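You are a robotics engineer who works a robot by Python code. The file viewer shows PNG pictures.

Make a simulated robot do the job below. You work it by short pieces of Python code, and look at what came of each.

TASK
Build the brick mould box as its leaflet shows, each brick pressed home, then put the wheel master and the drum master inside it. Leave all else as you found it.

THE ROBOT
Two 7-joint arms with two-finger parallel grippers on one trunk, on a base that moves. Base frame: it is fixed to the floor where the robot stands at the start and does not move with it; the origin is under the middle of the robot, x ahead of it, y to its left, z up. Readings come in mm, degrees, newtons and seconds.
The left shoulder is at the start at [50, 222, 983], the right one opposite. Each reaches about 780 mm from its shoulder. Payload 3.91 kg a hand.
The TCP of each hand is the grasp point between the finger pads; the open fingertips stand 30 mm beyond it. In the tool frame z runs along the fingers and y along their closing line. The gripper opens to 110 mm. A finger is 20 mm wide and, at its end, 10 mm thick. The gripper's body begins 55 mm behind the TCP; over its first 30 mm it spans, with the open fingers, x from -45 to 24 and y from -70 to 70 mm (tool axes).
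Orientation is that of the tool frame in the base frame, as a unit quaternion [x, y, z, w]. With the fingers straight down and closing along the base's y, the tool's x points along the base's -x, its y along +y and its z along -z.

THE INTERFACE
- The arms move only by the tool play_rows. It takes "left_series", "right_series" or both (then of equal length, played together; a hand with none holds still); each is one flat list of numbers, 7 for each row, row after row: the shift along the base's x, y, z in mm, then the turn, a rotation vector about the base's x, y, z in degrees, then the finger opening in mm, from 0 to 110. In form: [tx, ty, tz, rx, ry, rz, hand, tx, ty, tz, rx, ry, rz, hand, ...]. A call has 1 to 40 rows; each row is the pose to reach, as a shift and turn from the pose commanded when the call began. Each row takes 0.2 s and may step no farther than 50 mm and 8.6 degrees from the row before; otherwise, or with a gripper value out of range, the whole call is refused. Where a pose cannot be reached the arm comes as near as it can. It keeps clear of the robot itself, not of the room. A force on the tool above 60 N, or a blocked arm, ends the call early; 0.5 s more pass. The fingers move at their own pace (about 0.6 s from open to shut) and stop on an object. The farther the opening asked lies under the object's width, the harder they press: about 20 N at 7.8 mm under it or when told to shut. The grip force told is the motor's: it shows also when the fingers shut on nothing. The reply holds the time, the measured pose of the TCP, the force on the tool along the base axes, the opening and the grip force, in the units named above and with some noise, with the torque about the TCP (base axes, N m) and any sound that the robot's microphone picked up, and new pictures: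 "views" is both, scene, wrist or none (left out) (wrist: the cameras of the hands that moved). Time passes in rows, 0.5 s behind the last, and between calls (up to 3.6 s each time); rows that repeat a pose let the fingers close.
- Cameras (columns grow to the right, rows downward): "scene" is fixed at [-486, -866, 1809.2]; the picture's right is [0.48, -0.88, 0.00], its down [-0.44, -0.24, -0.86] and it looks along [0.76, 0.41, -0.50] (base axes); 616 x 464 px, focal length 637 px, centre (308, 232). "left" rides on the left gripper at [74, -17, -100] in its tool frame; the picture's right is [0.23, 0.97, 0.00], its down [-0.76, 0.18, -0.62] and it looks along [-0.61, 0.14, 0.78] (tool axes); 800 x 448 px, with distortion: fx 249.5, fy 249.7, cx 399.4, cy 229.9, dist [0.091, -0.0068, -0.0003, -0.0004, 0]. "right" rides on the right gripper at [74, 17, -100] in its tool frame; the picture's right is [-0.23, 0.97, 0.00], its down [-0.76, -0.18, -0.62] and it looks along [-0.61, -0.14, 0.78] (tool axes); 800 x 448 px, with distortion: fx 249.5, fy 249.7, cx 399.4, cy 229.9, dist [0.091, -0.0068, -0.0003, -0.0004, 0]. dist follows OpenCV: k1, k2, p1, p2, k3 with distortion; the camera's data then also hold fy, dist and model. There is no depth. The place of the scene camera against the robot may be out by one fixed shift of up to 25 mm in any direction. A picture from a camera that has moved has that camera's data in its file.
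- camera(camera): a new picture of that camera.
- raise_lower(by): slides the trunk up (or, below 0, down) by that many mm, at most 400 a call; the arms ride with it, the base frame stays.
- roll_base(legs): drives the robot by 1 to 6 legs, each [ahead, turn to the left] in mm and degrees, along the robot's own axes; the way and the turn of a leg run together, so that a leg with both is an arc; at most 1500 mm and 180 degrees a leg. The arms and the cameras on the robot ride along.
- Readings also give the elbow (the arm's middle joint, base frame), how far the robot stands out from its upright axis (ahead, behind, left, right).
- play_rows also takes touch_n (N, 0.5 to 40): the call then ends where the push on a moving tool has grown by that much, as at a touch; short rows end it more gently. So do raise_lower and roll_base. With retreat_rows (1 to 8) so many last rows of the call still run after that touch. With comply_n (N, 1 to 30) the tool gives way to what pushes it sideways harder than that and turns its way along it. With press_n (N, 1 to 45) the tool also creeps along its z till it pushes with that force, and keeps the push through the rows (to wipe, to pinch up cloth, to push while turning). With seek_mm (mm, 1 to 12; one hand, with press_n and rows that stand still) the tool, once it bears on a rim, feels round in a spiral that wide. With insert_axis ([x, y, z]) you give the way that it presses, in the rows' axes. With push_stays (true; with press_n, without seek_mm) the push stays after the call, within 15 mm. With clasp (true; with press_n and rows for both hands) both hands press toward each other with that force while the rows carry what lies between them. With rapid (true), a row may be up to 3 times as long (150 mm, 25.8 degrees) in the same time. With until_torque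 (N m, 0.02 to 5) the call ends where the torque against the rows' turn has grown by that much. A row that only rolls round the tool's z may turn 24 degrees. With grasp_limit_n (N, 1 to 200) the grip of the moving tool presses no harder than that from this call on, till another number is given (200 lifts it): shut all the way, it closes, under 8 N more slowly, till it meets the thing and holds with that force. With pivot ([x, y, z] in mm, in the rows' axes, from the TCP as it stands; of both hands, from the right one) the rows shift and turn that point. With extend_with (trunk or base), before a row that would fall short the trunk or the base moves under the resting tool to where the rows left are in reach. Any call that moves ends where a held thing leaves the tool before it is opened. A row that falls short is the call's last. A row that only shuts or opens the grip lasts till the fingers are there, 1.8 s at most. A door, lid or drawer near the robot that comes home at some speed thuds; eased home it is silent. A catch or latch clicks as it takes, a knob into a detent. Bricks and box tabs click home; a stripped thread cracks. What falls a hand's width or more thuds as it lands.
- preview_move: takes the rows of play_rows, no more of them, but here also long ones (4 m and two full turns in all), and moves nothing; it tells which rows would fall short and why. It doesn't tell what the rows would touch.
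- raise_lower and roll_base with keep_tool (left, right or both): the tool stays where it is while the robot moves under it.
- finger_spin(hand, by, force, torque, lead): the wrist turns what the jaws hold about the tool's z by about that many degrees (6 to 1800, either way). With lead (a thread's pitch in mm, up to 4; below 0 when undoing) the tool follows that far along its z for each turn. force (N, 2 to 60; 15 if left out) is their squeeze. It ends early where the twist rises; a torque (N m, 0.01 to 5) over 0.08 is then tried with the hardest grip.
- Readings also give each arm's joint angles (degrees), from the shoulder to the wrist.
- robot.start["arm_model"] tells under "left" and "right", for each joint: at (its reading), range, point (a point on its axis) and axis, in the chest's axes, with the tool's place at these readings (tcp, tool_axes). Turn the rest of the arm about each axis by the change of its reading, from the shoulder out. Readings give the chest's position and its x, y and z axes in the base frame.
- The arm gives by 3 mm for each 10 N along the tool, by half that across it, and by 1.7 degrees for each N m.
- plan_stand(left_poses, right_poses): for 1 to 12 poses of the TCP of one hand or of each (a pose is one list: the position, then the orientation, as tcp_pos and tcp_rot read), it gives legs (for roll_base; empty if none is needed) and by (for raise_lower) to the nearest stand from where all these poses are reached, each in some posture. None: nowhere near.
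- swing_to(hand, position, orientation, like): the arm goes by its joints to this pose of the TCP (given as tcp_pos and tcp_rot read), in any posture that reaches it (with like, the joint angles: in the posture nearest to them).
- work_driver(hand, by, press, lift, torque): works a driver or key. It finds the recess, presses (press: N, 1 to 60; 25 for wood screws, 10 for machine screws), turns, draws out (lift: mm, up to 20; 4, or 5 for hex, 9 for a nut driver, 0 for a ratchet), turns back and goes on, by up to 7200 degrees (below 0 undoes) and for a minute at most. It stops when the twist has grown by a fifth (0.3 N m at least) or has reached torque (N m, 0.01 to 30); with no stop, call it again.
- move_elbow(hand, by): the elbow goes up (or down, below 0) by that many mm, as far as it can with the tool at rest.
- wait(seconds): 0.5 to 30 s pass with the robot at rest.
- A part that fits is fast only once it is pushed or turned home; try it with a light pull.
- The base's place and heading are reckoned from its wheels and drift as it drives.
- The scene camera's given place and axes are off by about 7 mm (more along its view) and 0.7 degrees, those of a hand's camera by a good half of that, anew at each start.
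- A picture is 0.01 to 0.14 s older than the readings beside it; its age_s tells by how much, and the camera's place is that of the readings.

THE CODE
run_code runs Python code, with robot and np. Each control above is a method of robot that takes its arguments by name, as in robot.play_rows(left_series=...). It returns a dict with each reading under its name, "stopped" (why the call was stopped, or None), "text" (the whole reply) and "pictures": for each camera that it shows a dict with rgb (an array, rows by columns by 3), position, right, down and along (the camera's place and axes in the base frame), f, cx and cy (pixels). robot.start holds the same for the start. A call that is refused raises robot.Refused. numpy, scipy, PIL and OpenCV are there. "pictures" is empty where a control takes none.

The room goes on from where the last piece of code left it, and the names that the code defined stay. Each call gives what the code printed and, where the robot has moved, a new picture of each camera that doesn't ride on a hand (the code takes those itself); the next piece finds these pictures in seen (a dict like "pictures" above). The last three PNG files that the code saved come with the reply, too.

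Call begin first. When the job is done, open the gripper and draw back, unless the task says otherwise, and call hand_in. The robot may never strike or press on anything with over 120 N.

Request:
begin()

```text
The code runs in /workdir/runs/start0.
time: 0.0
left_tcp_pos: [465.0, 13.4, 1026.1]
left_tcp_rot: [0.0, 1.0, 0.0, 0.0]
left_contact_force: [0.2, -1.2, -1.0]
left_torque: [-0.01, 0.0, -0.03]
left_opening: 110.1
left_finger_force: 0.1
left_joint angles: [112.5, 6.6, -77.8, 63.0, -75.5, 112.6, -118.2]
left_elbow: [322.2, 239.0, 1102.3]
right_tcp_pos: [365.7, -286.9, 1047.4]
right_tcp_rot: [-0.001, 1.0, 0.0, 0.0]
right_contact_force: [0.7, 0.3, -0.1]
right_torque: [0.0, -0.03, 0.0]
right_opening: 110.0
right_finger_force: 0.1
right_joint angles: [-14.6, 133.8, 38.2, 99.0, -45.3, 97.2, -147.3]
right_elbow: [116.3, -426.8, 1186.7]
trunk travel left (down, up): [-225.0, 257.0]
robot x, y, heading: [-2.6, -0.0, -0.2]
stands out: [512.0, 293.0, 306.0, 503.0]
chest position: [-0.8, -0.0, 982.5]
chest axes: [[1.0, 0.0, 0.0], [0.0, 1.0, 0.0], [0.0, 0.0, 1.0]]
at 0 s; pictures: scene
```

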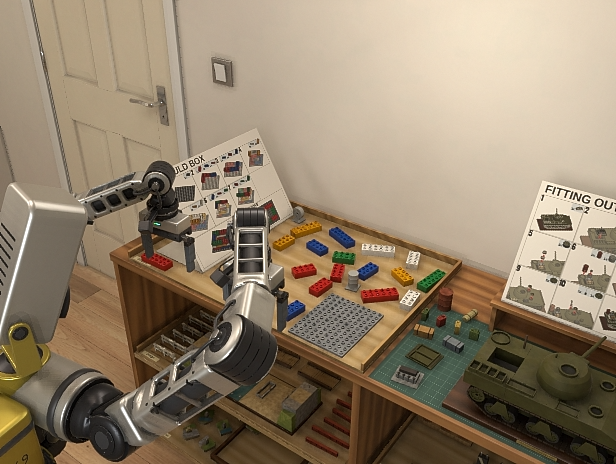

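```python
import numpy as np
from PIL import Image
print(robot.start.keys())
for k,v in robot.start.items():
    if k not in ('pictures',): print(k, v)
def save(p,name,scale=1):
    im=Image.fromarray(p['rgb'])
    if scale!=1: im=im.resize((int(im.width*scale),int(im.height*scale)),Image.LANCZOS)
    im.save(name)
r=robot.camera(camera='left'); pl=r['pictures']['left']; save(pl,'l.png',2)
r=robot.camera(camera='right'); pr=r['pictures']['right']; save(pr,'r.png',2)
r=robot.camera(camera='scene'); ps=r['pictures']['scene']; save(ps,'s.png',3)
print({k:v for k,v in pl.items() if k!='rgb'})
print({k:v for k,v in ps.items() if k!='rgb'})
```

```text
dict_keys(['stopped', 'text', 'time', 'left_tcp_pos', 'left_tcp_rot', 'left_contact_force', 'left_torque', 'left_opening', 'left_finger_force', 'left_joint angles', 'left_elbow', 'right_tcp_pos', 'right_tcp_rot', 'right_contact_force', 'right_torque', 'right_opening', 'right_finger_force', 'right_joint angles', 'right_elbow', 'trunk travel left (down, up)', 'robot x, y, heading', 'stands out', 'chest position', 'chest axes', 'pictures', 'arm_model'])
stopped None
text time: 0.0
left_tcp_pos: [465.0, 13.4, 1026.1]
left_tcp_rot: [0.0, 1.0, 0.0, 0.0]
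left_contact_force: [0.2, -1.2, -1.0]
left_torque: [-0.01, 0.0, -0.03]
left_opening: 110.1
left_finger_force: 0.1
left_joint angles: [112.5, 6.6, -77.8, 63.0, -75.5, 112.6, -118.2]
left_elbow: [322.2, 239.0, 1102.3]
right_tcp_pos: [365.7, -286.9, 1047.4]
right_tcp_rot: [-0.001, 1.0, 0.0, 0.0]
right_contact_force: [0.7, 0.3, -0.1]
right_torque: [0.0, -0.03, 0.0]
right_opening: 110.0
right_finger_force: 0.1
right_joint angles: [-14.6, 133.8, 38.2, 99.0, -45.3, 97.2, -147.3]
right_elbow: [116.3, -426.8, 1186.7]
trunk travel left (down, up): [-225.0, 257.0]
robot x, y, heading: [-2.6, -0.0, -0.2]
stands out: [512.0, 293.0, 306.0, 503.0]
chest position: [-0.8, -0.0, 982.5]
chest axes: [[1.0, 0.0, 0.0], [0.0, 1.0, 0.0], [0.0, 0.0, 1.0]]
time 0.0
left_tcp_pos [465.0, 13.4, 1026.1]
left_tcp_rot [0.0, 1.0, 0.0, 0.0]
left_contact_force [0.2, -1.2, -1.0]
left_torque [-0.01, 0.0, -0.03]
left_opening 110.1
left_finger_force 0.1
left_joint angles [112.5, 6.6, -77.8, 63.0, -75.5, 112.6, -118.2]
left_elbow [322.2, 239.0, 1102.3]
right_tcp_pos [365.7, -286.9, 1047.4]
right_tcp_rot [-0.001, 1.0, 0.0, 0.0]
right_contact_force [0.7, 0.3, -0.1]
right_torque [0.0, -0.03, 0.0]
right_opening 110.0
right_finger_force 0.1
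right_joint angles [-14.6, 133.8, 38.2, 99.0, -45.3, 97.2, -147.3]
right_elbow [116.3, -426.8, 1186.7]
trunk travel left (down, up) [-225.0, 257.0]
robot x, y, heading [-2.6, -0.0, -0.2]
stands out [512.0, 293.0, 306.0, 503.0]
chest position [-0.8, -0.0, 982.5]
chest axes [[1.0, 0.0, 0.0], [0.0, 1.0, 0.0], [0.0, 0.0, 1.0]]
arm_model {'left': {'at': [112.54, 6.61, -77.8, 62.99, -75.52, 112.65, -118.2], 'range': [[-66.0, 170.0], [-23.0, 147.0], [-147.0, 147.0], [2.0, 144.0], [-164.0, 164.0], [-115.0, 115.0], [-172.0, 172.0]], 'point': [[50.0, 157.8, 0.0], [50.0, 222.2, 0.0], [131.9, 232.5, 34.0], [323.5, 237.1, 118.1], [379.9, 173.1, 158.2], [465.5, 13.9, 233.7], [465.5, 13.9, 178.7]], 'axis': [[0.0, -1.0, 0.0], [-0.3834, 0.0, 0.9236], [-0.9175, -0.1151, -0.3808], [0.3972, -0.2098, -0.8934], [-0.4371, 0.8127, -0.3852], [0.8806, 0.4738, 0.0003], [-0.0003, 0.0, 1.0]], 'slides': [False, False, False, False, False, False, False], 'tcp': [465.6, 13.9, 43.7], 'tool_axes': [[-1.0, -0.0014, -0.0003], [-0.0014, 1.0, 0.0], [0.0003, 0.0, -1.0]]}, 'right': {'at': [-14.63, 133.77, 38.19, 99.04, -45.28, 97.18, -147.32], 'range': [[-66.0, 170.0], [-23.0, 147.0], [-147.0, 147.0], [2.0, 144.0], [-164.0, 164.0], [-115.0, 115.0], [-172.0, 172.0]], 'point': [[50.0, -157.8, 0.0], [50.0, -222.2, 0.0], [65.6, -286.7, 59.8], [119.5, -428.6, 203.9], [202.6, -392.1, 229.4], [366.1, -287.2, 253.9], [366.1, -287.1, 198.9]], 'axis': [[0.0, -1.0, 0.0], [-0.9676, 0.0, 0.2525], [0.1747, -0.7221, 0.6694], [-0.4549, 0.5438, 0.7053], [0.8349, 0.5359, 0.1254], [-0.5402, 0.8416, 0.0004], [0.0001, 0.0006, -1.0]], 'slides': [False, False, False, False, False, False, False], 'tcp': [366.1, -287.1, 63.9], 'tool_axes': [[-1.0, -0.0002, -0.0001], [-0.0002, 1.0, 0.0006], [0.0001, 0.0006, -1.0]]}}
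{'position': array([ 392.1,   -1.6, 1126.1]), 'right': array([-0.2294,  0.9733,  0.0011]), 'down': array([0.7617, 0.1788, 0.6227]), 'along': array([ 0.6059,  0.1437, -0.7824]), 'f': 249.5, 'cx': 399.4, 'cy': 229.9, 'fy': 249.7, 'dist': array([ 0.091 , -0.0068, -0.0003, -0.0004,  0.    ]), 'model': 'radial', 'age_s': 0.032}
{'position': array([-486. , -866. , 1809.2]), 'right': array([ 0.4766, -0.8791,  0.    ]), 'down': array([-0.4437, -0.2405, -0.8633]), 'along': array([ 0.759 ,  0.4114, -0.5047]), 'f': 637.4, 'cx': 308.0, 'cy': 232.0, 'age_s': 0.091}
at 0 s; pictures: l.png, r.png, s.png
```

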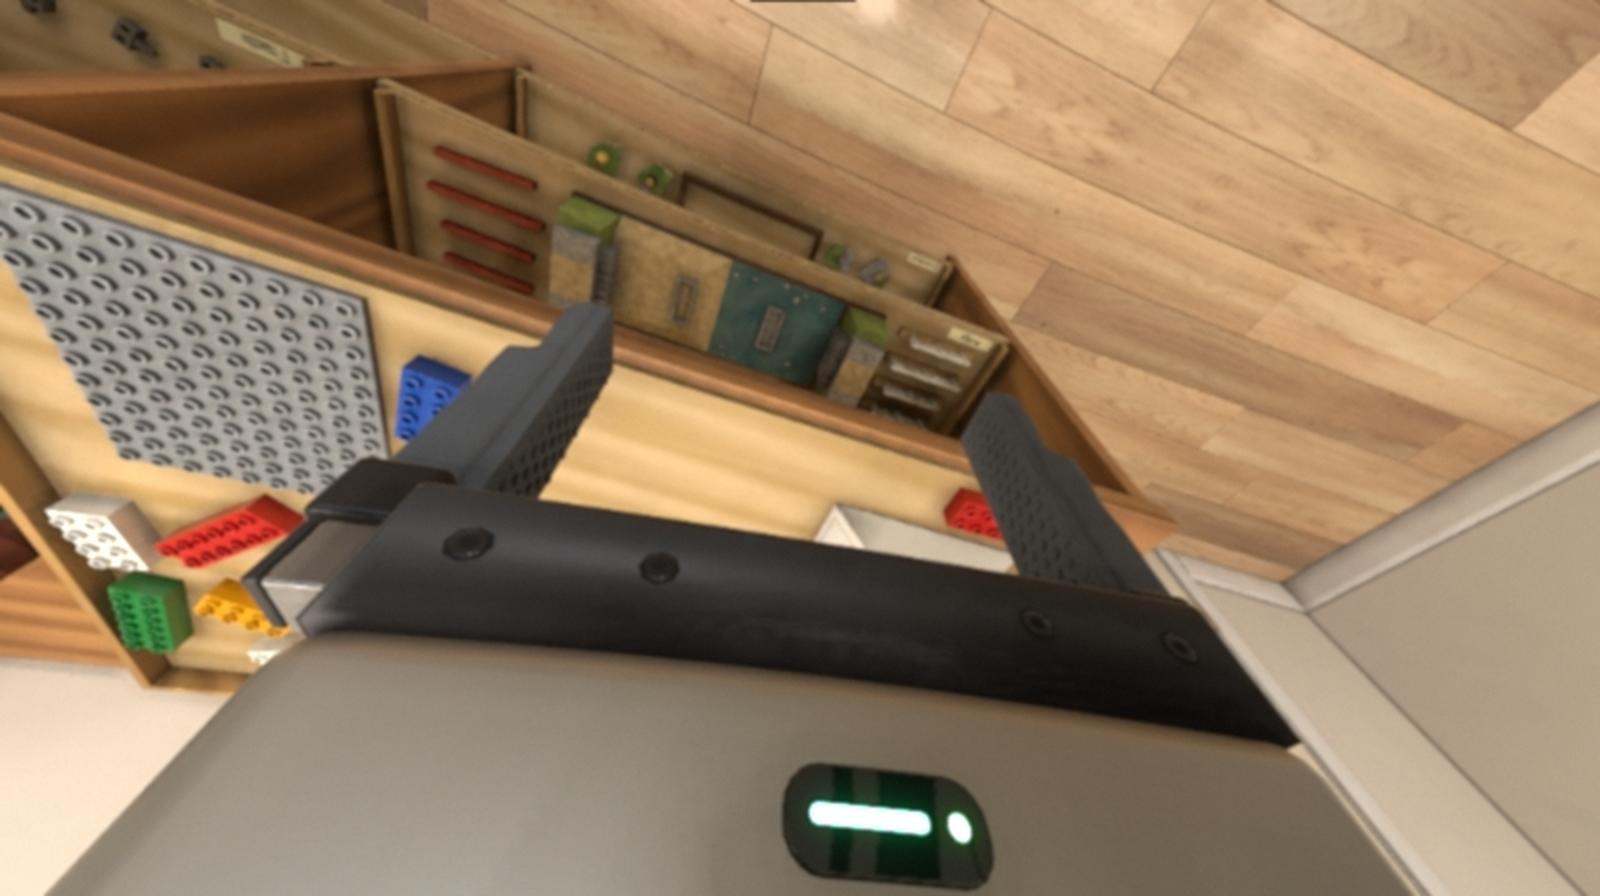

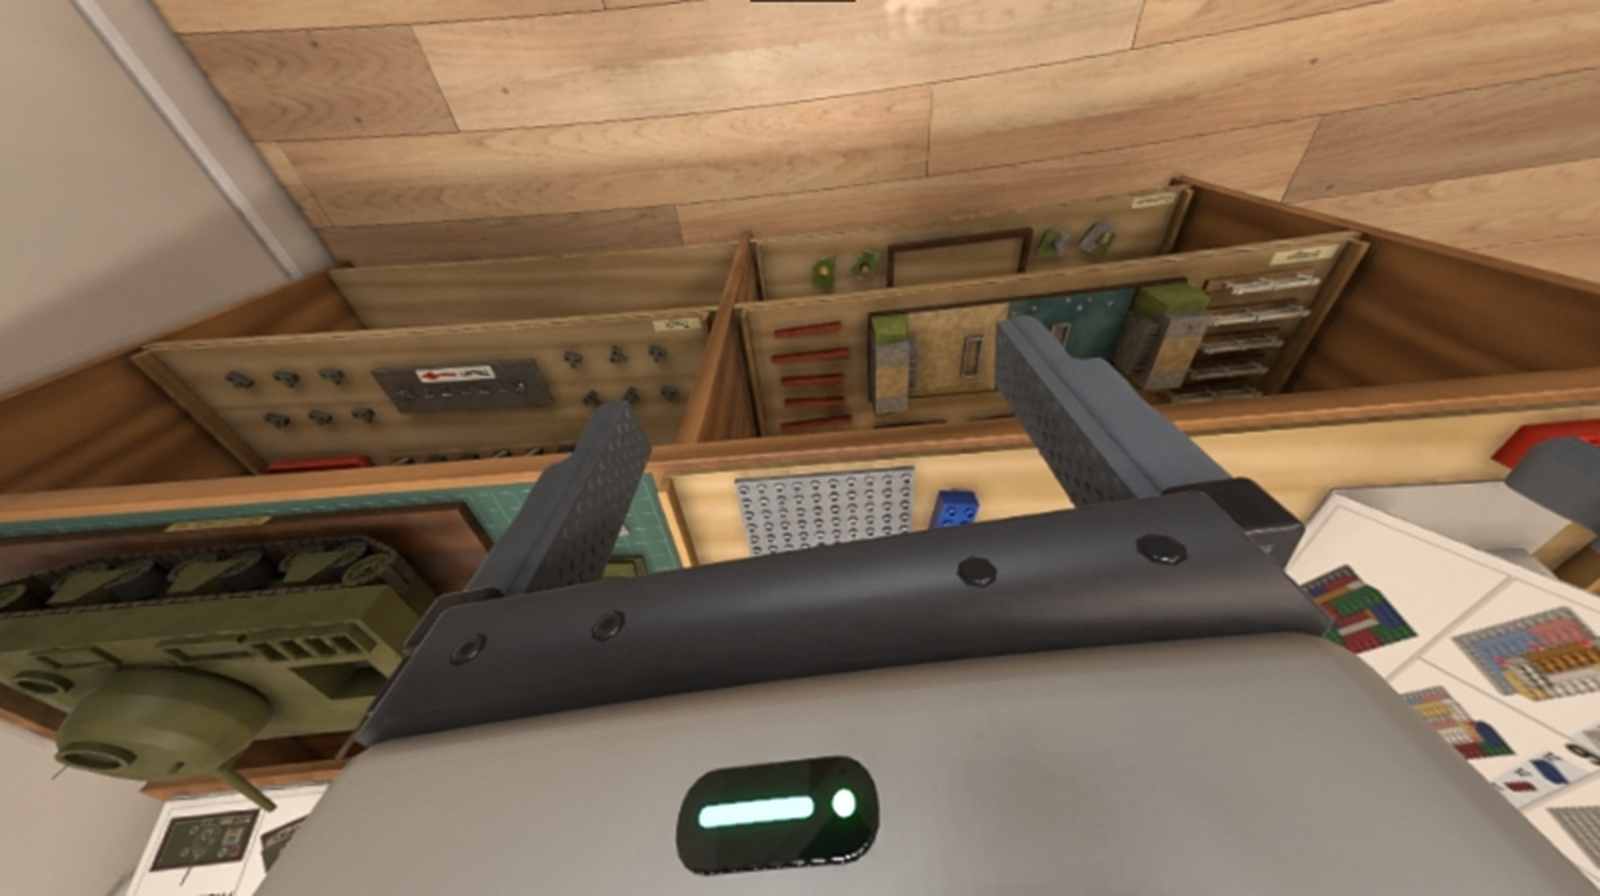

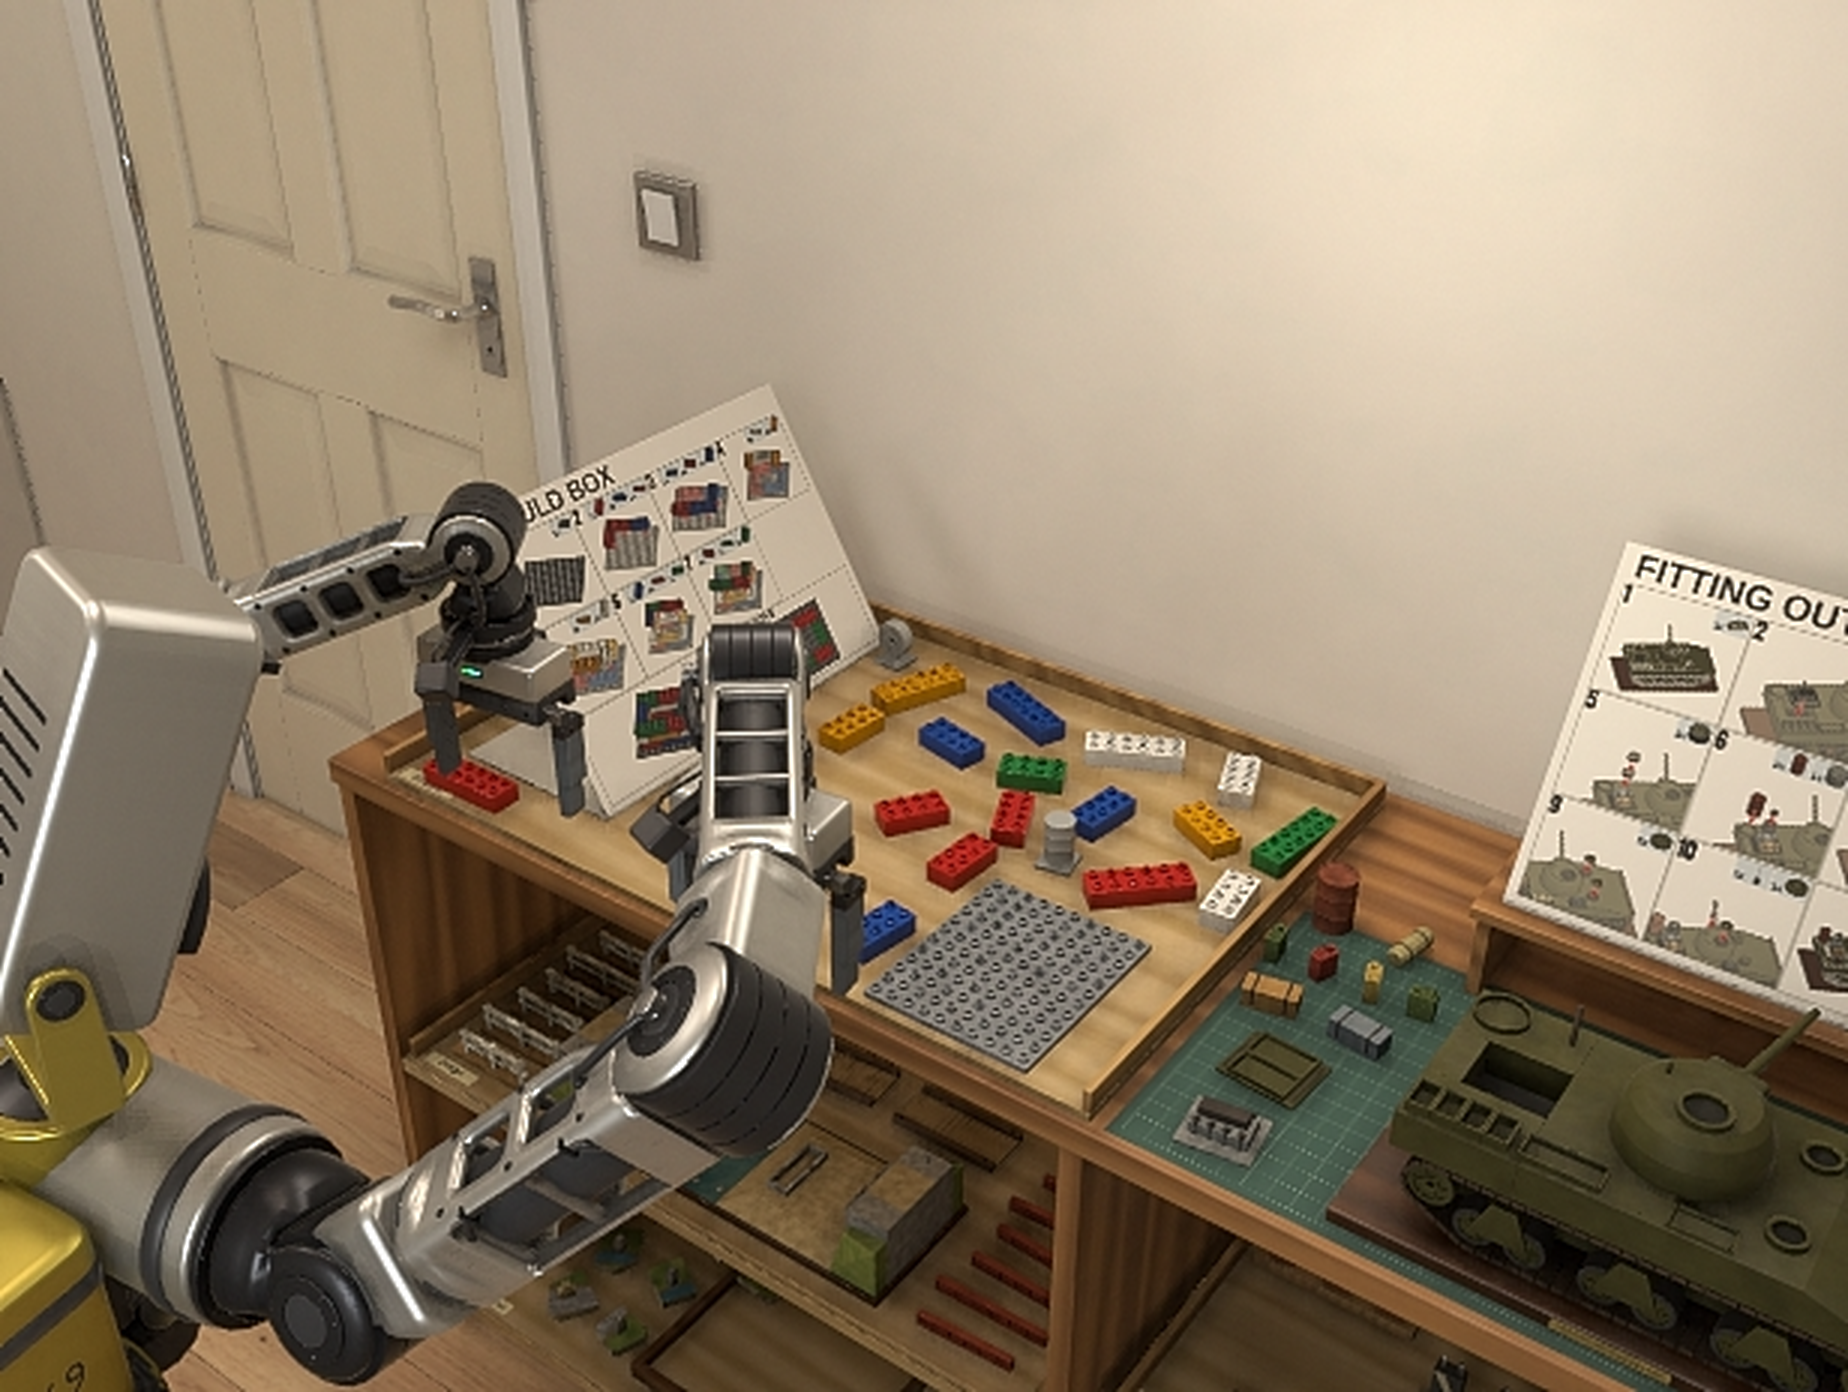

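```python
import cv2
from scipy.spatial.transform import Rotation as Rot
def KD(p):
    K=np.array([[p['f'],0,p['cx']],[0,p.get('fy',p['f']),p['cy']],[0,0,1.]])
    D=np.array(p.get('dist',np.zeros(5)),float)
    return K,D
def Rc(p):
    R=np.array([p['right'],p['down'],p['along']],float).T
    U,S,Vt=np.linalg.svd(R); return U@Vt
def ray(p,u,v):
    K,D=KD(p)
    x=cv2.undistortPointsIter(np.array([[[u,v]]],float),K,D,None,None,(3,100,1e-9))[0,0]
    d=Rc(p)@np.array([x[0],x[1],1.]); return np.array(p['position'],float),d/np.linalg.norm(d)
def proj(p,P):
    K,D=KD(p); P=np.atleast_2d(P).astype(float)
    Q=(P-p['position'])@Rc(p)
    x=Q[:,0]/Q[:,2]; y=Q[:,1]/Q[:,2]; r2=x*x+y*y
    k=1+D[0]*r2+D[1]*r2**2+D[4]*r2**3
    xd=x*k+2*D[2]*x*y+D[3]*(r2+2*x*x); yd=y*k+D[2]*(r2+2*y*y)+2*D[3]*x*y
    uv=np.stack([K[0,0]*xd+K[0,2],K[1,1]*yd+K[1,2]],1)
    uv[(Q[:,2]<=1)|(r2>7)]=-1e4
    return uv
def onz(p,u,v,z):
    o,d=ray(p,u,v); return o+d*(z-o[2])/d[2]
def tri(obs):
    A=np.zeros((3,3)); b=np.zeros(3)
    for p,u,v in obs:
        o,d=ray(p,u,v); M=np.eye(3)-np.outer(d,d); A+=M; b+=M@o
    X=np.linalg.solve(A,b)
    return X,[np.round(proj(p,X)[0]-[u,v],1) for p,u,v in obs]
np.set_printoptions(precision=2,suppress=True,linewidth=160)
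print('near left',tri([(pl,367/2,298/2),(pr,913/2,467/2),(ps,865/3,993/3)]))
print('near right',tri([(pr,736/2,479/2),(ps,1027/3,1068/3)]))
print('far right',tri([(pl,120/2,458/2),(ps,1151/3,946/3)]))
print('leaflet corner',tri([(pl,836/2,506/2),(pr,1335/2,490/2),(ps,605/3,817/3)]))
for n,(u,v) in dict(a=(865,993),b=(1027,1068),c=(1151,946),d=(995,880),lf=(605,817),lf2=(880,642),wheel=(897,665),tray1=(1385,790),tray2=(1088,1110),tray3=(385,770)).items():
    print(n,onz(ps,u/3,v/3,850))
```

```text
near left (array([ 580.39, -234.61,  805.43]), [array([-1. ,  2.3]), array([-0. , -3.8]), array([ 0.7, -1.3])])
near right (array([ 564.53, -390.73,  802.44]), [array([ 0.1, -2.1]), array([ 0.8, -1.4])])
far right (array([ 745.12, -418.72,  808.61]), [array([ 0.9, -1.6]), array([ 0.3, -0.9])])
leaflet corner (array([682.31, 100.61, 809.46]), [array([-0. ,  0.9]), array([ 3.4, -3.1]), array([ 1.9, -0.3])])
a [ 528.11 -263.56  850.  ]
b [ 509.82 -413.55  850.  ]
c [ 690.61 -437.91  850.  ]
d [ 711.8  -285.61  850.  ]
lf [631.09  64.99 850.  ]
lf2 [1032.81    9.6   850.  ]
wheel [998.52 -29.87 850.  ]
tray1 [1007.77 -537.01  850.  ]
tray2 [ 490.09 -472.18  850.  ]
tray3 [596.84 292.54 850.  ]
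at 0 s; pictures: none, as the robot has not moved
```

```python
B0=dict(y6=(918,680),y4a=(852,720),b6=(1026,704),b4a=(952,735),g4=(1031,765),w6=(1135,742),w4a=(1240,770),r4a=(912,804),r4b=(1013,810),b4b=(1104,805),y4b=(1207,820),g6=(1295,833),r6=(1140,877),w4b=(1230,890),r4c=(962,852),b4c=(880,918),r6b=(470,778),drum=(1059,852),wheel=(897,650))
for n,(u,v) in B0.items(): print(n,onz(ps,u/3,v/3,822))
for n,(u,v) in dict(lf=(605,817),lf2=(880,642),tray1=(1385,800),tray2=(1088,1118),tray3=(385,778),tab=(330,765),tab2=(1110,1150)).items():
    print(n,onz(ps,u/3,v/3,803))
print(robot.plan_stand(right_poses=[[1000,-300,830,0,1,0,0]]))
print(robot.plan_stand(right_poses=[[900,-300,830,0,1,0,0],[600,-300,830,0,1,0,0]]))
```

```text
y6 [1024.53  -40.08  822.  ]
y4a [922.34 -20.54 822.  ]
b6 [1033.79 -159.98  822.  ]
b4a [ 944.61 -121.97  822.  ]
g4 [ 931.9  -214.64  822.  ]
w6 [1018.64 -286.16  822.  ]
w4a [1019.39 -394.81  822.  ]
r4a [ 817.75 -146.52  822.  ]
r4b [ 853.61 -233.79  822.  ]
b4b [ 901.56 -304.66  822.  ]
y4b [ 923.87 -398.14  822.  ]
g6 [ 942.22 -476.33  822.  ]
r6 [ 811.62 -378.88  822.  ]
w4b [ 831.12 -455.41  822.  ]
r4c [ 770.9  -223.45  822.  ]
b4c [ 650.64 -207.13  822.  ]
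r6b [656.24 245.35 822.  ]
drum [ 812.39 -300.    822.  ]
wheel [1070.33   10.43  822.  ]
lf [685.83 110.6  803.  ]
lf2 [1107.23   52.5   803.  ]
tray1 [1063.91 -526.01  803.  ]
tray2 [ 529.91 -456.49  803.  ]
tray3 [638.88 339.33 803.  ]
tab [631.12 403.09 803.  ]
tab2 [ 506.47 -484.87  803.  ]
{'stopped': None, 'text': 'legs: [[0.0, -53.1], [375.0, 0.0], [0.0, 143.1]]\nby: 0.0', 'legs': [[0.0, -53.1], [375.0, 0.0], [0.0, 143.1]], 'by': 0.0, 'pictures': {}}
{'stopped': None, 'text': 'legs: [[0.0, -18.4], [237.2, 0.0], [0.0, 78.4]]\nby: 0.0', 'legs': [[0.0, -18.4], [237.2, 0.0], [0.0, 78.4]], 'by': 0.0, 'pictures': {}}
at 0 s; pictures: scene
```

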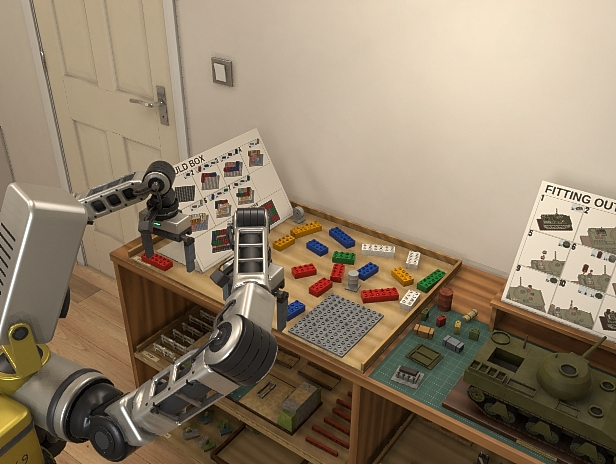

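```python
ST={}
def upd(r):
    for k,v in r.items():
        if k not in('pictures','text'): ST[k]=v
    return r
upd(robot.start)
def pose(h): return np.array(ST[h+'_tcp_pos'],float),Rot.from_quat(ST[h+'_tcp_rot'])
OPEN={'left':110,'right':110}
def brief(r,h):
    print(f"t={r.get('time')} {h} pos",r[h+'_tcp_pos'],'F',r[h+'_contact_force'],'T',r[h+'_torque'],'open',r[h+'_opening'],'ff',r[h+'_finger_force'],'stop:',r['stopped'], {k:v for k,v in r.items() if 'sound' in k or 'heard' in k})
def mkrows(h,pos=None,R=None,op=None,step=40,astep=7,hold=0,frm=None):
    p0,R0=pose(h) if frm is None else frm
    pos=p0 if pos is None else np.array(pos,float); R=R0 if R is None else R
    op=OPEN[h] if op is None else op
    d=pos-p0; rv=(R*R0.inv()).as_rotvec(degrees=True)
    n=int(max(1,np.ceil(np.linalg.norm(d)/step),np.ceil(np.linalg.norm(rv)/astep)))
    rows=[list(d*i/n)+list(rv*i/n)+[op] for i in range(1,n+1)]
    rows+= [rows[-1]]*hold
    return rows
def flat(rows): return [float(x) for r in rows for x in r]
def play(h,rows,quiet=False,**kw):
    r=upd(robot.play_rows(**{h+'_series':flat(rows)},**kw)); OPEN[h]=rows[-1][6]
    if not quiet or r['stopped']: brief(r,h)
    return r
def move(h,pos=None,R=None,op=None,step=40,astep=7,hold=0,quiet=False,**kw):
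    return play(h,mkrows(h,pos,R,op,step,astep,hold),quiet=quiet,**kw)
def prev(h,pos=None,R=None):
    r=robot.preview_move(**{h+'_series':flat(mkrows(h,pos,R))}); print(r['text']); return r
RD=Rot.from_quat([0,1,0,0])
def down(yaw=0,tilt=0):
    # yaw about z; tilt>0 leans the fingers ahead (along yaw direction)
    return Rot.from_euler('z',yaw,degrees=True)*Rot.from_euler('y',-tilt,degrees=True)*RD
def cam(h):
    r=robot.camera(camera=h); upd({k:v for k,v in r.items()}); return r['pictures'][h]
def show(p,name,scale=2,rot=True,crop=None):
    a=p['rgb']
    if crop: a=a[crop[1]:crop[3],crop[0]:crop[2]]
    if rot: a=a[::-1,::-1]
    im=Image.fromarray(np.ascontiguousarray(a)); im=im.resize((int(im.width*scale),int(im.height*scale)),Image.LANCZOS); im.save(name)
prev('right',[365,-287,1047],down(0,-35))
r=move('right',[365,-287,1047],down(0,-35)); print(r['text'])
p=cam('right'); show(p,'r.png',rot=False); pbase=p
```

```text
right hand would fall short: row 6 (row 6: joint 2, 6 at its end (1 is at the shoulder); short by 2.0 mm and 7.0 degrees; another posture of the arm reaches the last pose; with extend_with the robot looks for a place from which the rows are in reach)
t=1.6 right pos [363.6, -286.6, 1045.2] F [-0.3, -0.2, -0.1] T [0.0, 0.05, 0.01] open 110.0 ff 0.2 stop: None {}
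time: 1.6
left_tcp_pos: [465.1, 13.3, 1026.0]
left_tcp_rot: [0.0, 1.0, 0.0, 0.0]
left_contact_force: [-0.1, 0.2, 0.7]
left_torque: [0.02, -0.01, -0.02]
left_opening: 110.1
left_finger_force: 0.0
left_joint angles: [112.6, 6.6, -77.8, 62.8, -75.5, 112.7, -118.3]
left_elbow: [322.2, 239.0, 1102.3]
right_tcp_pos: [363.6, -286.6, 1045.2]
right_tcp_rot: [-0.001, 0.969, 0.003, -0.246]
right_contact_force: [-0.3, -0.2, -0.1]
right_torque: [0.0, 0.05, 0.01]
right_opening: 110.0
right_finger_force: 0.2
right_joint angles: [-26.9, 146.7, 31.6, 81.5, -29.9, 115.4, -157.1]
right_elbow: [182.0, -374.9, 1202.2]
right hand out of reach, approached as far as the arm can: row 6 (row 6: joint 2, 6 at its end (1 is at the shoulder); short by 2.0 mm and 7.0 degrees)
right joints allow a turn about the tool's z of: [320.0, -10.0]
trunk travel left (down, up): [-225.0, 257.0]
robot x, y, heading: [-2.6, -0.0, -0.2]
stands out: [512.0, 293.0, 305.0, 449.0]
chest position: [-1.0, 0.2, 982.6]
chest axes: [[1.0, 0.0, -0.0001], [0.0, 1.0, 0.0001], [0.0001, -0.0001, 1.0]]
at 2 s; pictures: scene, r.png
```

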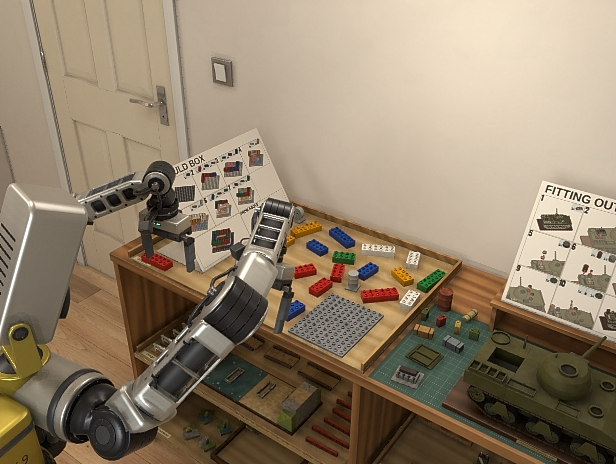

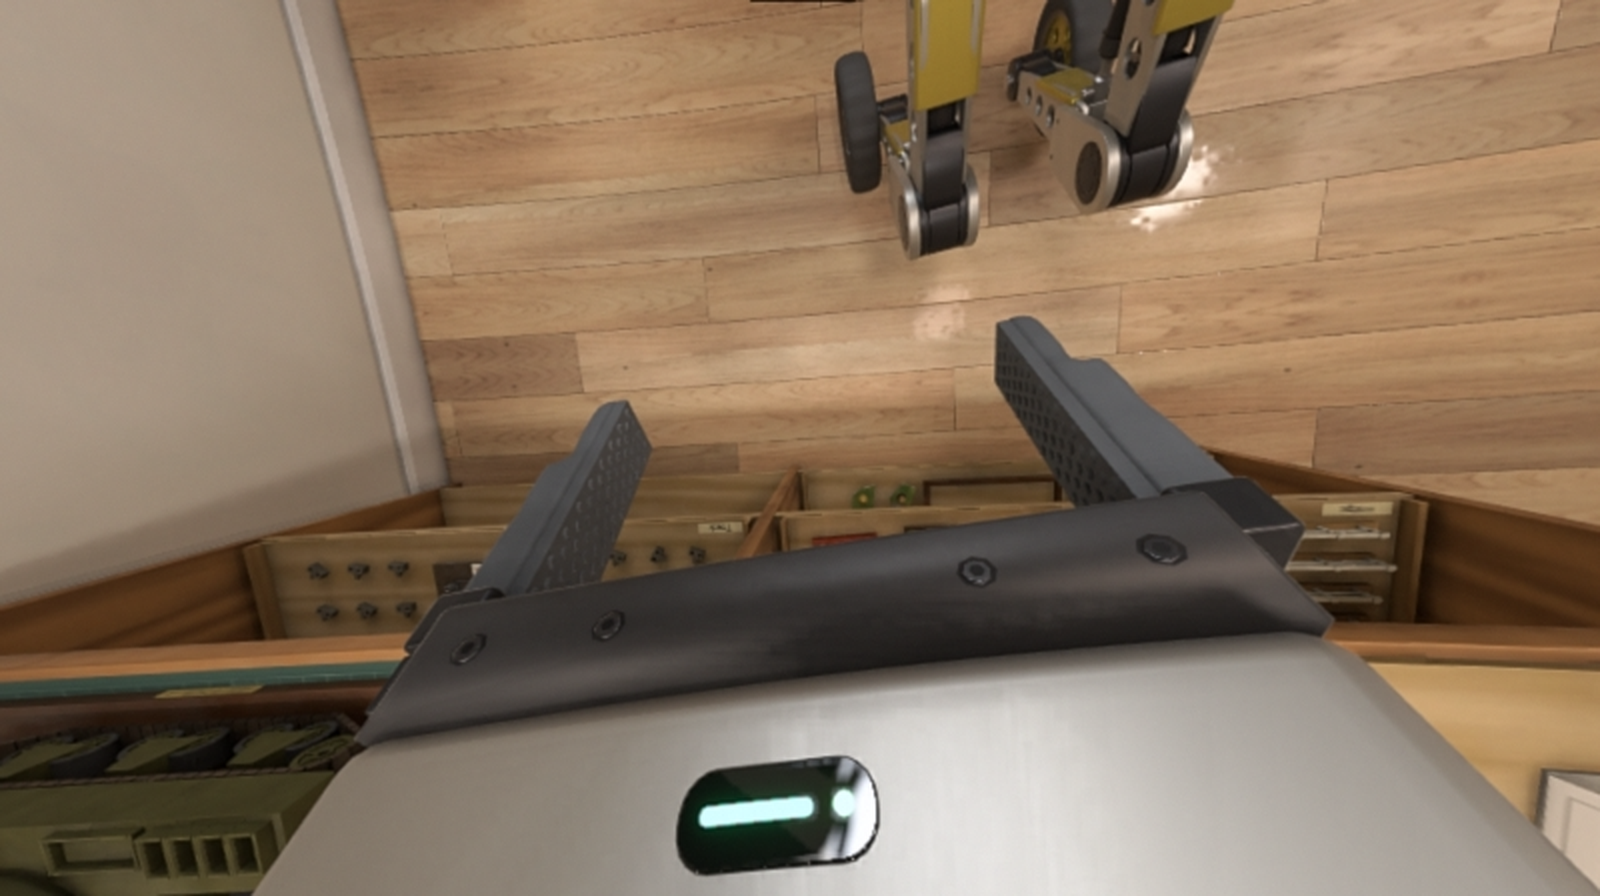

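```python
print('wheel',onz(pbase,858/2,125/2,100),onz(pbase,858/2,125/2,150),onz(pbase,1058/2,35/2,100))
for z in (300,350,400,450,500):
    print(z,onz(pbase,940/2,255/2,z),onz(pbase,1130/2,200/2,z))
print('cabinet foot',onz(pbase,797/2,468/2,0),onz(pbase,1210/2,452/2,0),onz(pbase,445/2,485/2,0))
AM=robot.start['arm_model']
def fk(h,q,full=False):
    m=AM[h]; R=np.eye(3); t=np.zeros(3); pts=[];axs=[]
    for i in range(7):
        a=np.array(m['axis'][i]);a=a/np.linalg.norm(a); c=np.array(m['point'][i])
        pts.append(R@c+t); axs.append(R@a)
        Ri=Rot.from_rotvec(a*np.radians(q[i]-m['at'][i])).as_matrix()
        t=R@(c-Ri@c)+t; R=R@Ri
    P=R@np.array(m['tcp'])+t; Rt=R@np.array(m['tool_axes']).T
    return (P,Rt,np.array(pts),np.array(axs)) if full else (P,Rt)
print(fk('right',ST['right_joint angles']), ST['chest position'])
print(fk('right',[0,0,0,2,0,0,0],True))
```

```text
wheel [ -71.54 -184.91  100.  ] [ -51.85 -188.92  150.  ] [-109.37  160.87  100.  ]
300 [ 213.26 -106.95  300.  ] [206.01 159.78 300.  ]
350 [ 221.05 -116.4   350.  ] [214.22 134.94 350.  ]
400 [ 228.85 -125.85  400.  ] [222.44 110.1  400.  ]
450 [ 236.64 -135.29  450.  ] [230.65  85.26 450.  ]
500 [ 244.43 -144.74  500.  ] [238.86  60.42 500.  ]
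cabinet foot [ 562.84 -443.09    0.  ] [685.17 419.97   0.  ] [  445.42 -1322.63     0.  ]
(array([ 364.2 , -286.84,   62.31]), array([[-0.88, -0.  , -0.48],
       [-0.  ,  1.  ,  0.  ],
       [ 0.48,  0.01, -0.88]])) [-1.0, 0.2, 982.6]
(array([  66.85, -222.37, -776.01]), array([[-1.  , -0.  ,  0.04],
       [-0.  ,  1.  , -0.  ],
       [-0.04, -0.  , -1.  ]]), array([[  50.  , -157.8 ,    0.  ],
       [  50.  , -222.2 ,    0.  ],
       [  50.  , -222.21,  -89.33],
       [  70.04, -222.17, -297.67],
       [  53.32, -222.21, -390.45],
       [  60.24, -222.2 , -586.12],
       [  62.14, -222.27, -641.09]]), array([[ 0.  , -1.  ,  0.  ],
       [-1.  ,  0.  , -0.  ],
       [ 0.  , -0.  , -1.  ],
       [ 0.  , -1.  ,  0.  ],
       [ 0.04, -0.  , -1.  ],
       [ 0.  , -1.  ,  0.  ],
       [ 0.04, -0.  , -1.  ]]))
at 2 s; pictures: none, as the robot has not moved
```

```python
r=upd(robot.raise_lower(by=130)); print(r['text'])
p=cam('right'); show(p,'r.png',rot=False); pbase2=p
```

```text
time: 3.7
left_tcp_pos: [465.0, 13.7, 1157.1]
left_tcp_rot: [0.0, 1.0, 0.0, 0.0]
left_contact_force: [0.9, 0.3, -1.1]
left_torque: [-0.02, -0.01, 0.02]
left_opening: 110.1
left_finger_force: 0.1
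left_joint angles: [112.6, 6.6, -77.9, 63.0, -75.5, 112.7, -118.2]
left_elbow: [320.9, 233.2, 1231.5]
right_tcp_pos: [364.2, -286.9, 1173.8]
right_tcp_rot: [-0.001, 0.969, 0.002, -0.246]
right_contact_force: [-0.5, -0.8, 0.0]
right_torque: [0.02, 0.01, 0.02]
right_opening: 110.0
right_finger_force: 0.1
right_joint angles: [-27.0, 146.6, 31.7, 81.6, -30.1, 115.3, -156.9]
right_elbow: [181.4, -378.5, 1329.6]
trunk travel left (down, up): [-355.0, 127.0]
robot x, y, heading: [-2.6, -0.0, -0.2]
stands out: [512.0, 293.0, 306.0, 449.0]
chest position: [0.7, -0.3, 1111.9]
chest axes: [[1.0, 0.0, 0.0], [0.0, 1.0, 0.0001], [0.0, -0.0001, 1.0]]
at 4 s; pictures: scene, r.png
```

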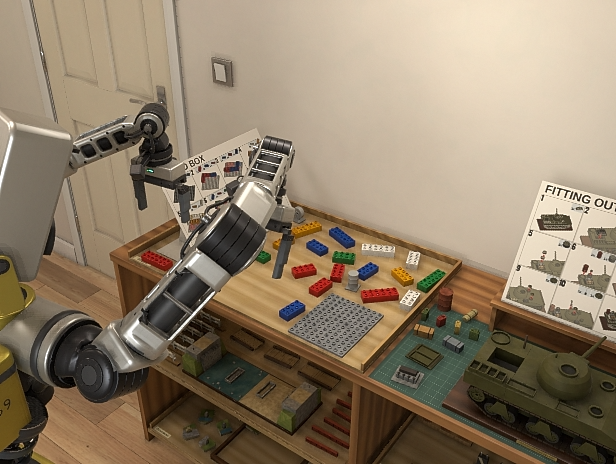

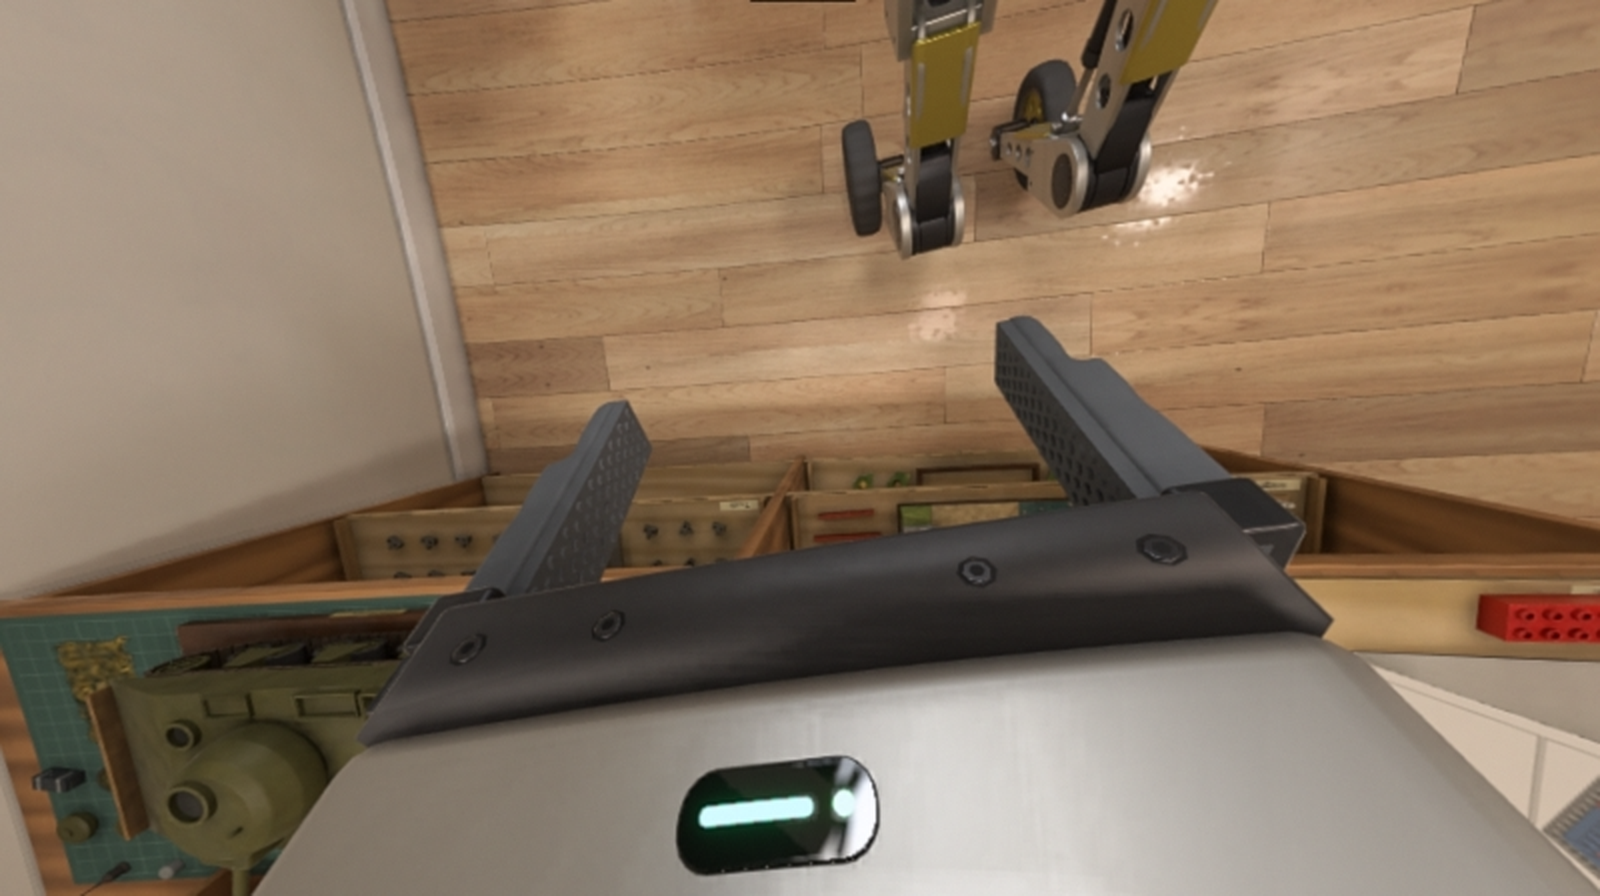

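```python
for z in (400,430,460,500):
    print(z,onz(pbase2,930/2,255/2,z),onz(pbase2,1100/2,208/2,z))
print('wheel front',tri([(pbase,864/2,192/2),(pbase2,866/2,236/2)]),'wheel back',tri([(pbase,850/2,53/2),(pbase2,856/2,121/2)]))
print('wheel outer',onz(pbase2,845/2,170/2,200),onz(pbase2,845/2,170/2,100))
print('cabinet foot',onz(pbase2,803/2,457/2,0),onz(pbase2,1203/2,447/2,0),onz(pbase2,485/2,475/2,0))
print('edge',onz(pbase2,1500/2,556/2,790),onz(pbase2,200/2,590/2,790),onz(pbase2,1500/2,578/2,803))
print('green',onz(seen['scene'],263,256,822))
from scipy.optimize import least_squares
def ik(h,P,R,q0,margin=5,w=0.002):
    rg=np.array(AM[h]['range'],float); lo=rg[:,0]+margin; hi=rg[:,1]-margin
    q0=np.clip(q0,lo+1e-3,hi-1e-3)
    def f(q):
        p,r=fk(h,q); return np.r_[p-P,200*Rot.from_matrix(r@R.T).as_rotvec(),w*(q-q0)]
    s=least_squares(f,q0,bounds=(lo,hi),max_nfev=60); return s.x,np.linalg.norm(s.fun[:6])
TA=np.radians(-7.85); nA=np.array([np.cos(TA),np.sin(TA),0]); nB=np.array([-np.sin(TA),np.cos(TA),0])
def ab(P): return np.array([np.dot(P[:2],nA[:2]),np.dot(P[:2],nB[:2])])
def xy(a,b,z=0): return a*nA+b*nB+[0,0,z]
for n,(u,v) in B0.items(): print(n,ab(onz(ps,u/3,v/3,822)))
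```

```text
400 [ 205.39 -118.81  400.  ] [201.67 131.79 400.  ]
430 [ 210.17 -123.89  430.  ] [206.58 118.31 430.  ]
460 [ 214.96 -128.98  460.  ] [211.49 104.83 460.  ]
500 [ 221.34 -135.76  500.  ] [218.04  86.86 500.  ]
wheel front (array([ 232.76, -239.32,  766.84]), [array([ 1.4, -0.2]), array([-1. ,  0.1])]) wheel back (array([  84.16, -223.16,  635.48]), [array([ 1.5, -0.4]), array([-1.1,  0.2])])
wheel outer [ -15.08 -222.    200.  ] [ -48.25 -217.56  100.  ]
cabinet foot [ 560.92 -443.42    0.  ] [708.29 479.88   0.  ] [  449.84 -1324.72     0.  ]
edge [620.7  220.66 790.  ] [  456.74 -1038.63   790.  ] [632.79 207.73 803.  ]
green [816.21 -12.51 822.  ]
y6 [1020.4   100.23]
y4a [916.51 105.63]
b6 [1045.95  -17.29]
b4a [952.42   8.19]
g4 [952.48 -85.35]
w6 [1048.18 -144.35]
w4a [1063.76 -251.88]
r4a [830.1  -33.46]
r4b [ 877.54 -115.01]
b4b [ 934.72 -178.67]
y4b [ 969.59 -268.23]
g6 [ 998.45 -343.18]
r6 [ 855.76 -264.48]
w4b [ 885.53 -337.62]
r4c [ 794.19 -116.07]
b4c [ 672.83 -116.32]
r6b [616.58 332.69]
drum [ 845.75 -186.24]
wheel [1058.88  156.52]
at 4 s; pictures: none, as the robot has not moved
```

```python
r=move('right',[365,-287,1175],down(0,0))
r=upd(robot.roll_base(legs=[[150,0],[0,100]])); print(r['text'])
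```

```text
t=5.1 right pos [366.9, -287.7, 1176.9] F [0.7, 0.2, 0.1] T [0.02, 0.0, -0.02] open 110.0 ff 0.0 stop: None {}
time: 10.7
left_tcp_pos: [52.6, 455.5, 1156.1]
left_tcp_rot: [0.769, -0.639, 0.0, 0.0]
left_contact_force: [-0.1, 0.3, -1.2]
left_torque: [-0.04, 0.04, 0.02]
left_opening: 110.1
left_finger_force: 0.0
left_joint angles: [112.5, 6.6, -77.9, 63.1, -75.5, 112.5, -118.1]
left_elbow: [-143.2, 276.9, 1230.8]
right_tcp_pos: [365.8, 411.4, 1175.2]
right_tcp_rot: [0.767, -0.641, -0.003, -0.001]
right_contact_force: [-0.4, 0.7, 0.2]
right_torque: [-0.01, 0.0, -0.03]
right_opening: 110.0
right_finger_force: 0.1
right_joint angles: [-15.4, 132.4, 39.9, 99.7, -46.4, 97.8, -146.0]
right_elbow: [552.6, 197.8, 1312.7]
trunk travel left (down, up): [-355.0, 127.0]
robot x, y, heading: [144.2, 2.3, 100.2]
stands out: [511.0, 293.0, 305.0, 508.0]
chest position: [150.0, 0.2, 1113.4]
chest axes: [[-0.1808, 0.9835, 0.0], [-0.9835, -0.1808, 0.0002], [0.0002, 0.0, 1.0]]
at 11 s; pictures: scene
```

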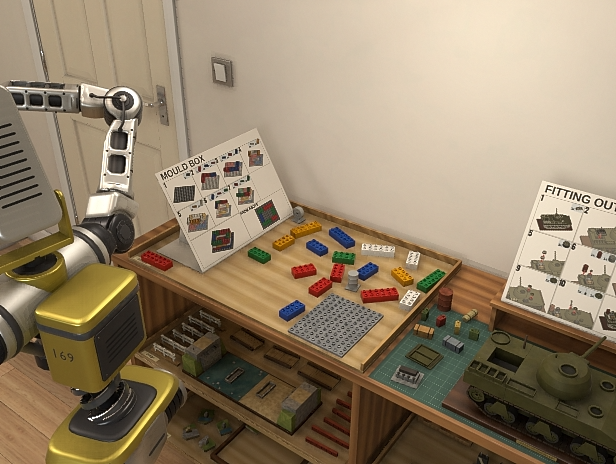

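```python
ps0=seen['scene']; show(ps0,'s0.png',4,rot=False,crop=(110,110,480,390))
r=upd(robot.roll_base(legs=[[-580,0],[0,-18]])); print(r['text'])
print(ab(np.array(ST['chest position'])))
```

```text
time: 18.6
left_tcp_pos: [153.9, -84.8, 1156.4]
left_tcp_rot: [0.772, -0.636, 0.0, 0.0]
left_contact_force: [-0.2, -0.9, 0.0]
left_torque: [0.01, -0.02, 0.03]
left_opening: 110.1
left_finger_force: 0.0
left_joint angles: [112.5, 6.6, -77.9, 63.1, -75.5, 112.5, -118.1]
left_elbow: [-42.5, -263.5, 1231.4]
right_tcp_pos: [466.4, -126.2, 1176.2]
right_tcp_rot: [0.77, -0.638, -0.003, 0.0]
right_contact_force: [0.6, -0.5, 0.3]
right_torque: [-0.01, -0.02, -0.01]
right_opening: 110.0
right_finger_force: 0.1
right_joint angles: [-15.4, 132.4, 40.0, 99.6, -46.3, 97.8, -146.0]
right_elbow: [658.0, -339.1, 1310.8]
trunk travel left (down, up): [-355.0, 127.0]
robot x, y, heading: [256.0, -541.5, 100.9]
stands out: [511.0, 293.0, 306.0, 508.0]
chest position: [254.0, -538.8, 1113.6]
chest axes: [[-0.188, 0.9822, 0.0], [-0.9822, -0.188, 0.0], [0.0, 0.0, 1.0]]
stops so far: 1
stopped in leg 1: the robot was blocked (the scanner: something stands in the base's way); the commanded pose is now the measured one
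[ 325.21 -499.06]
at 19 s; pictures: scene, s0.png
```

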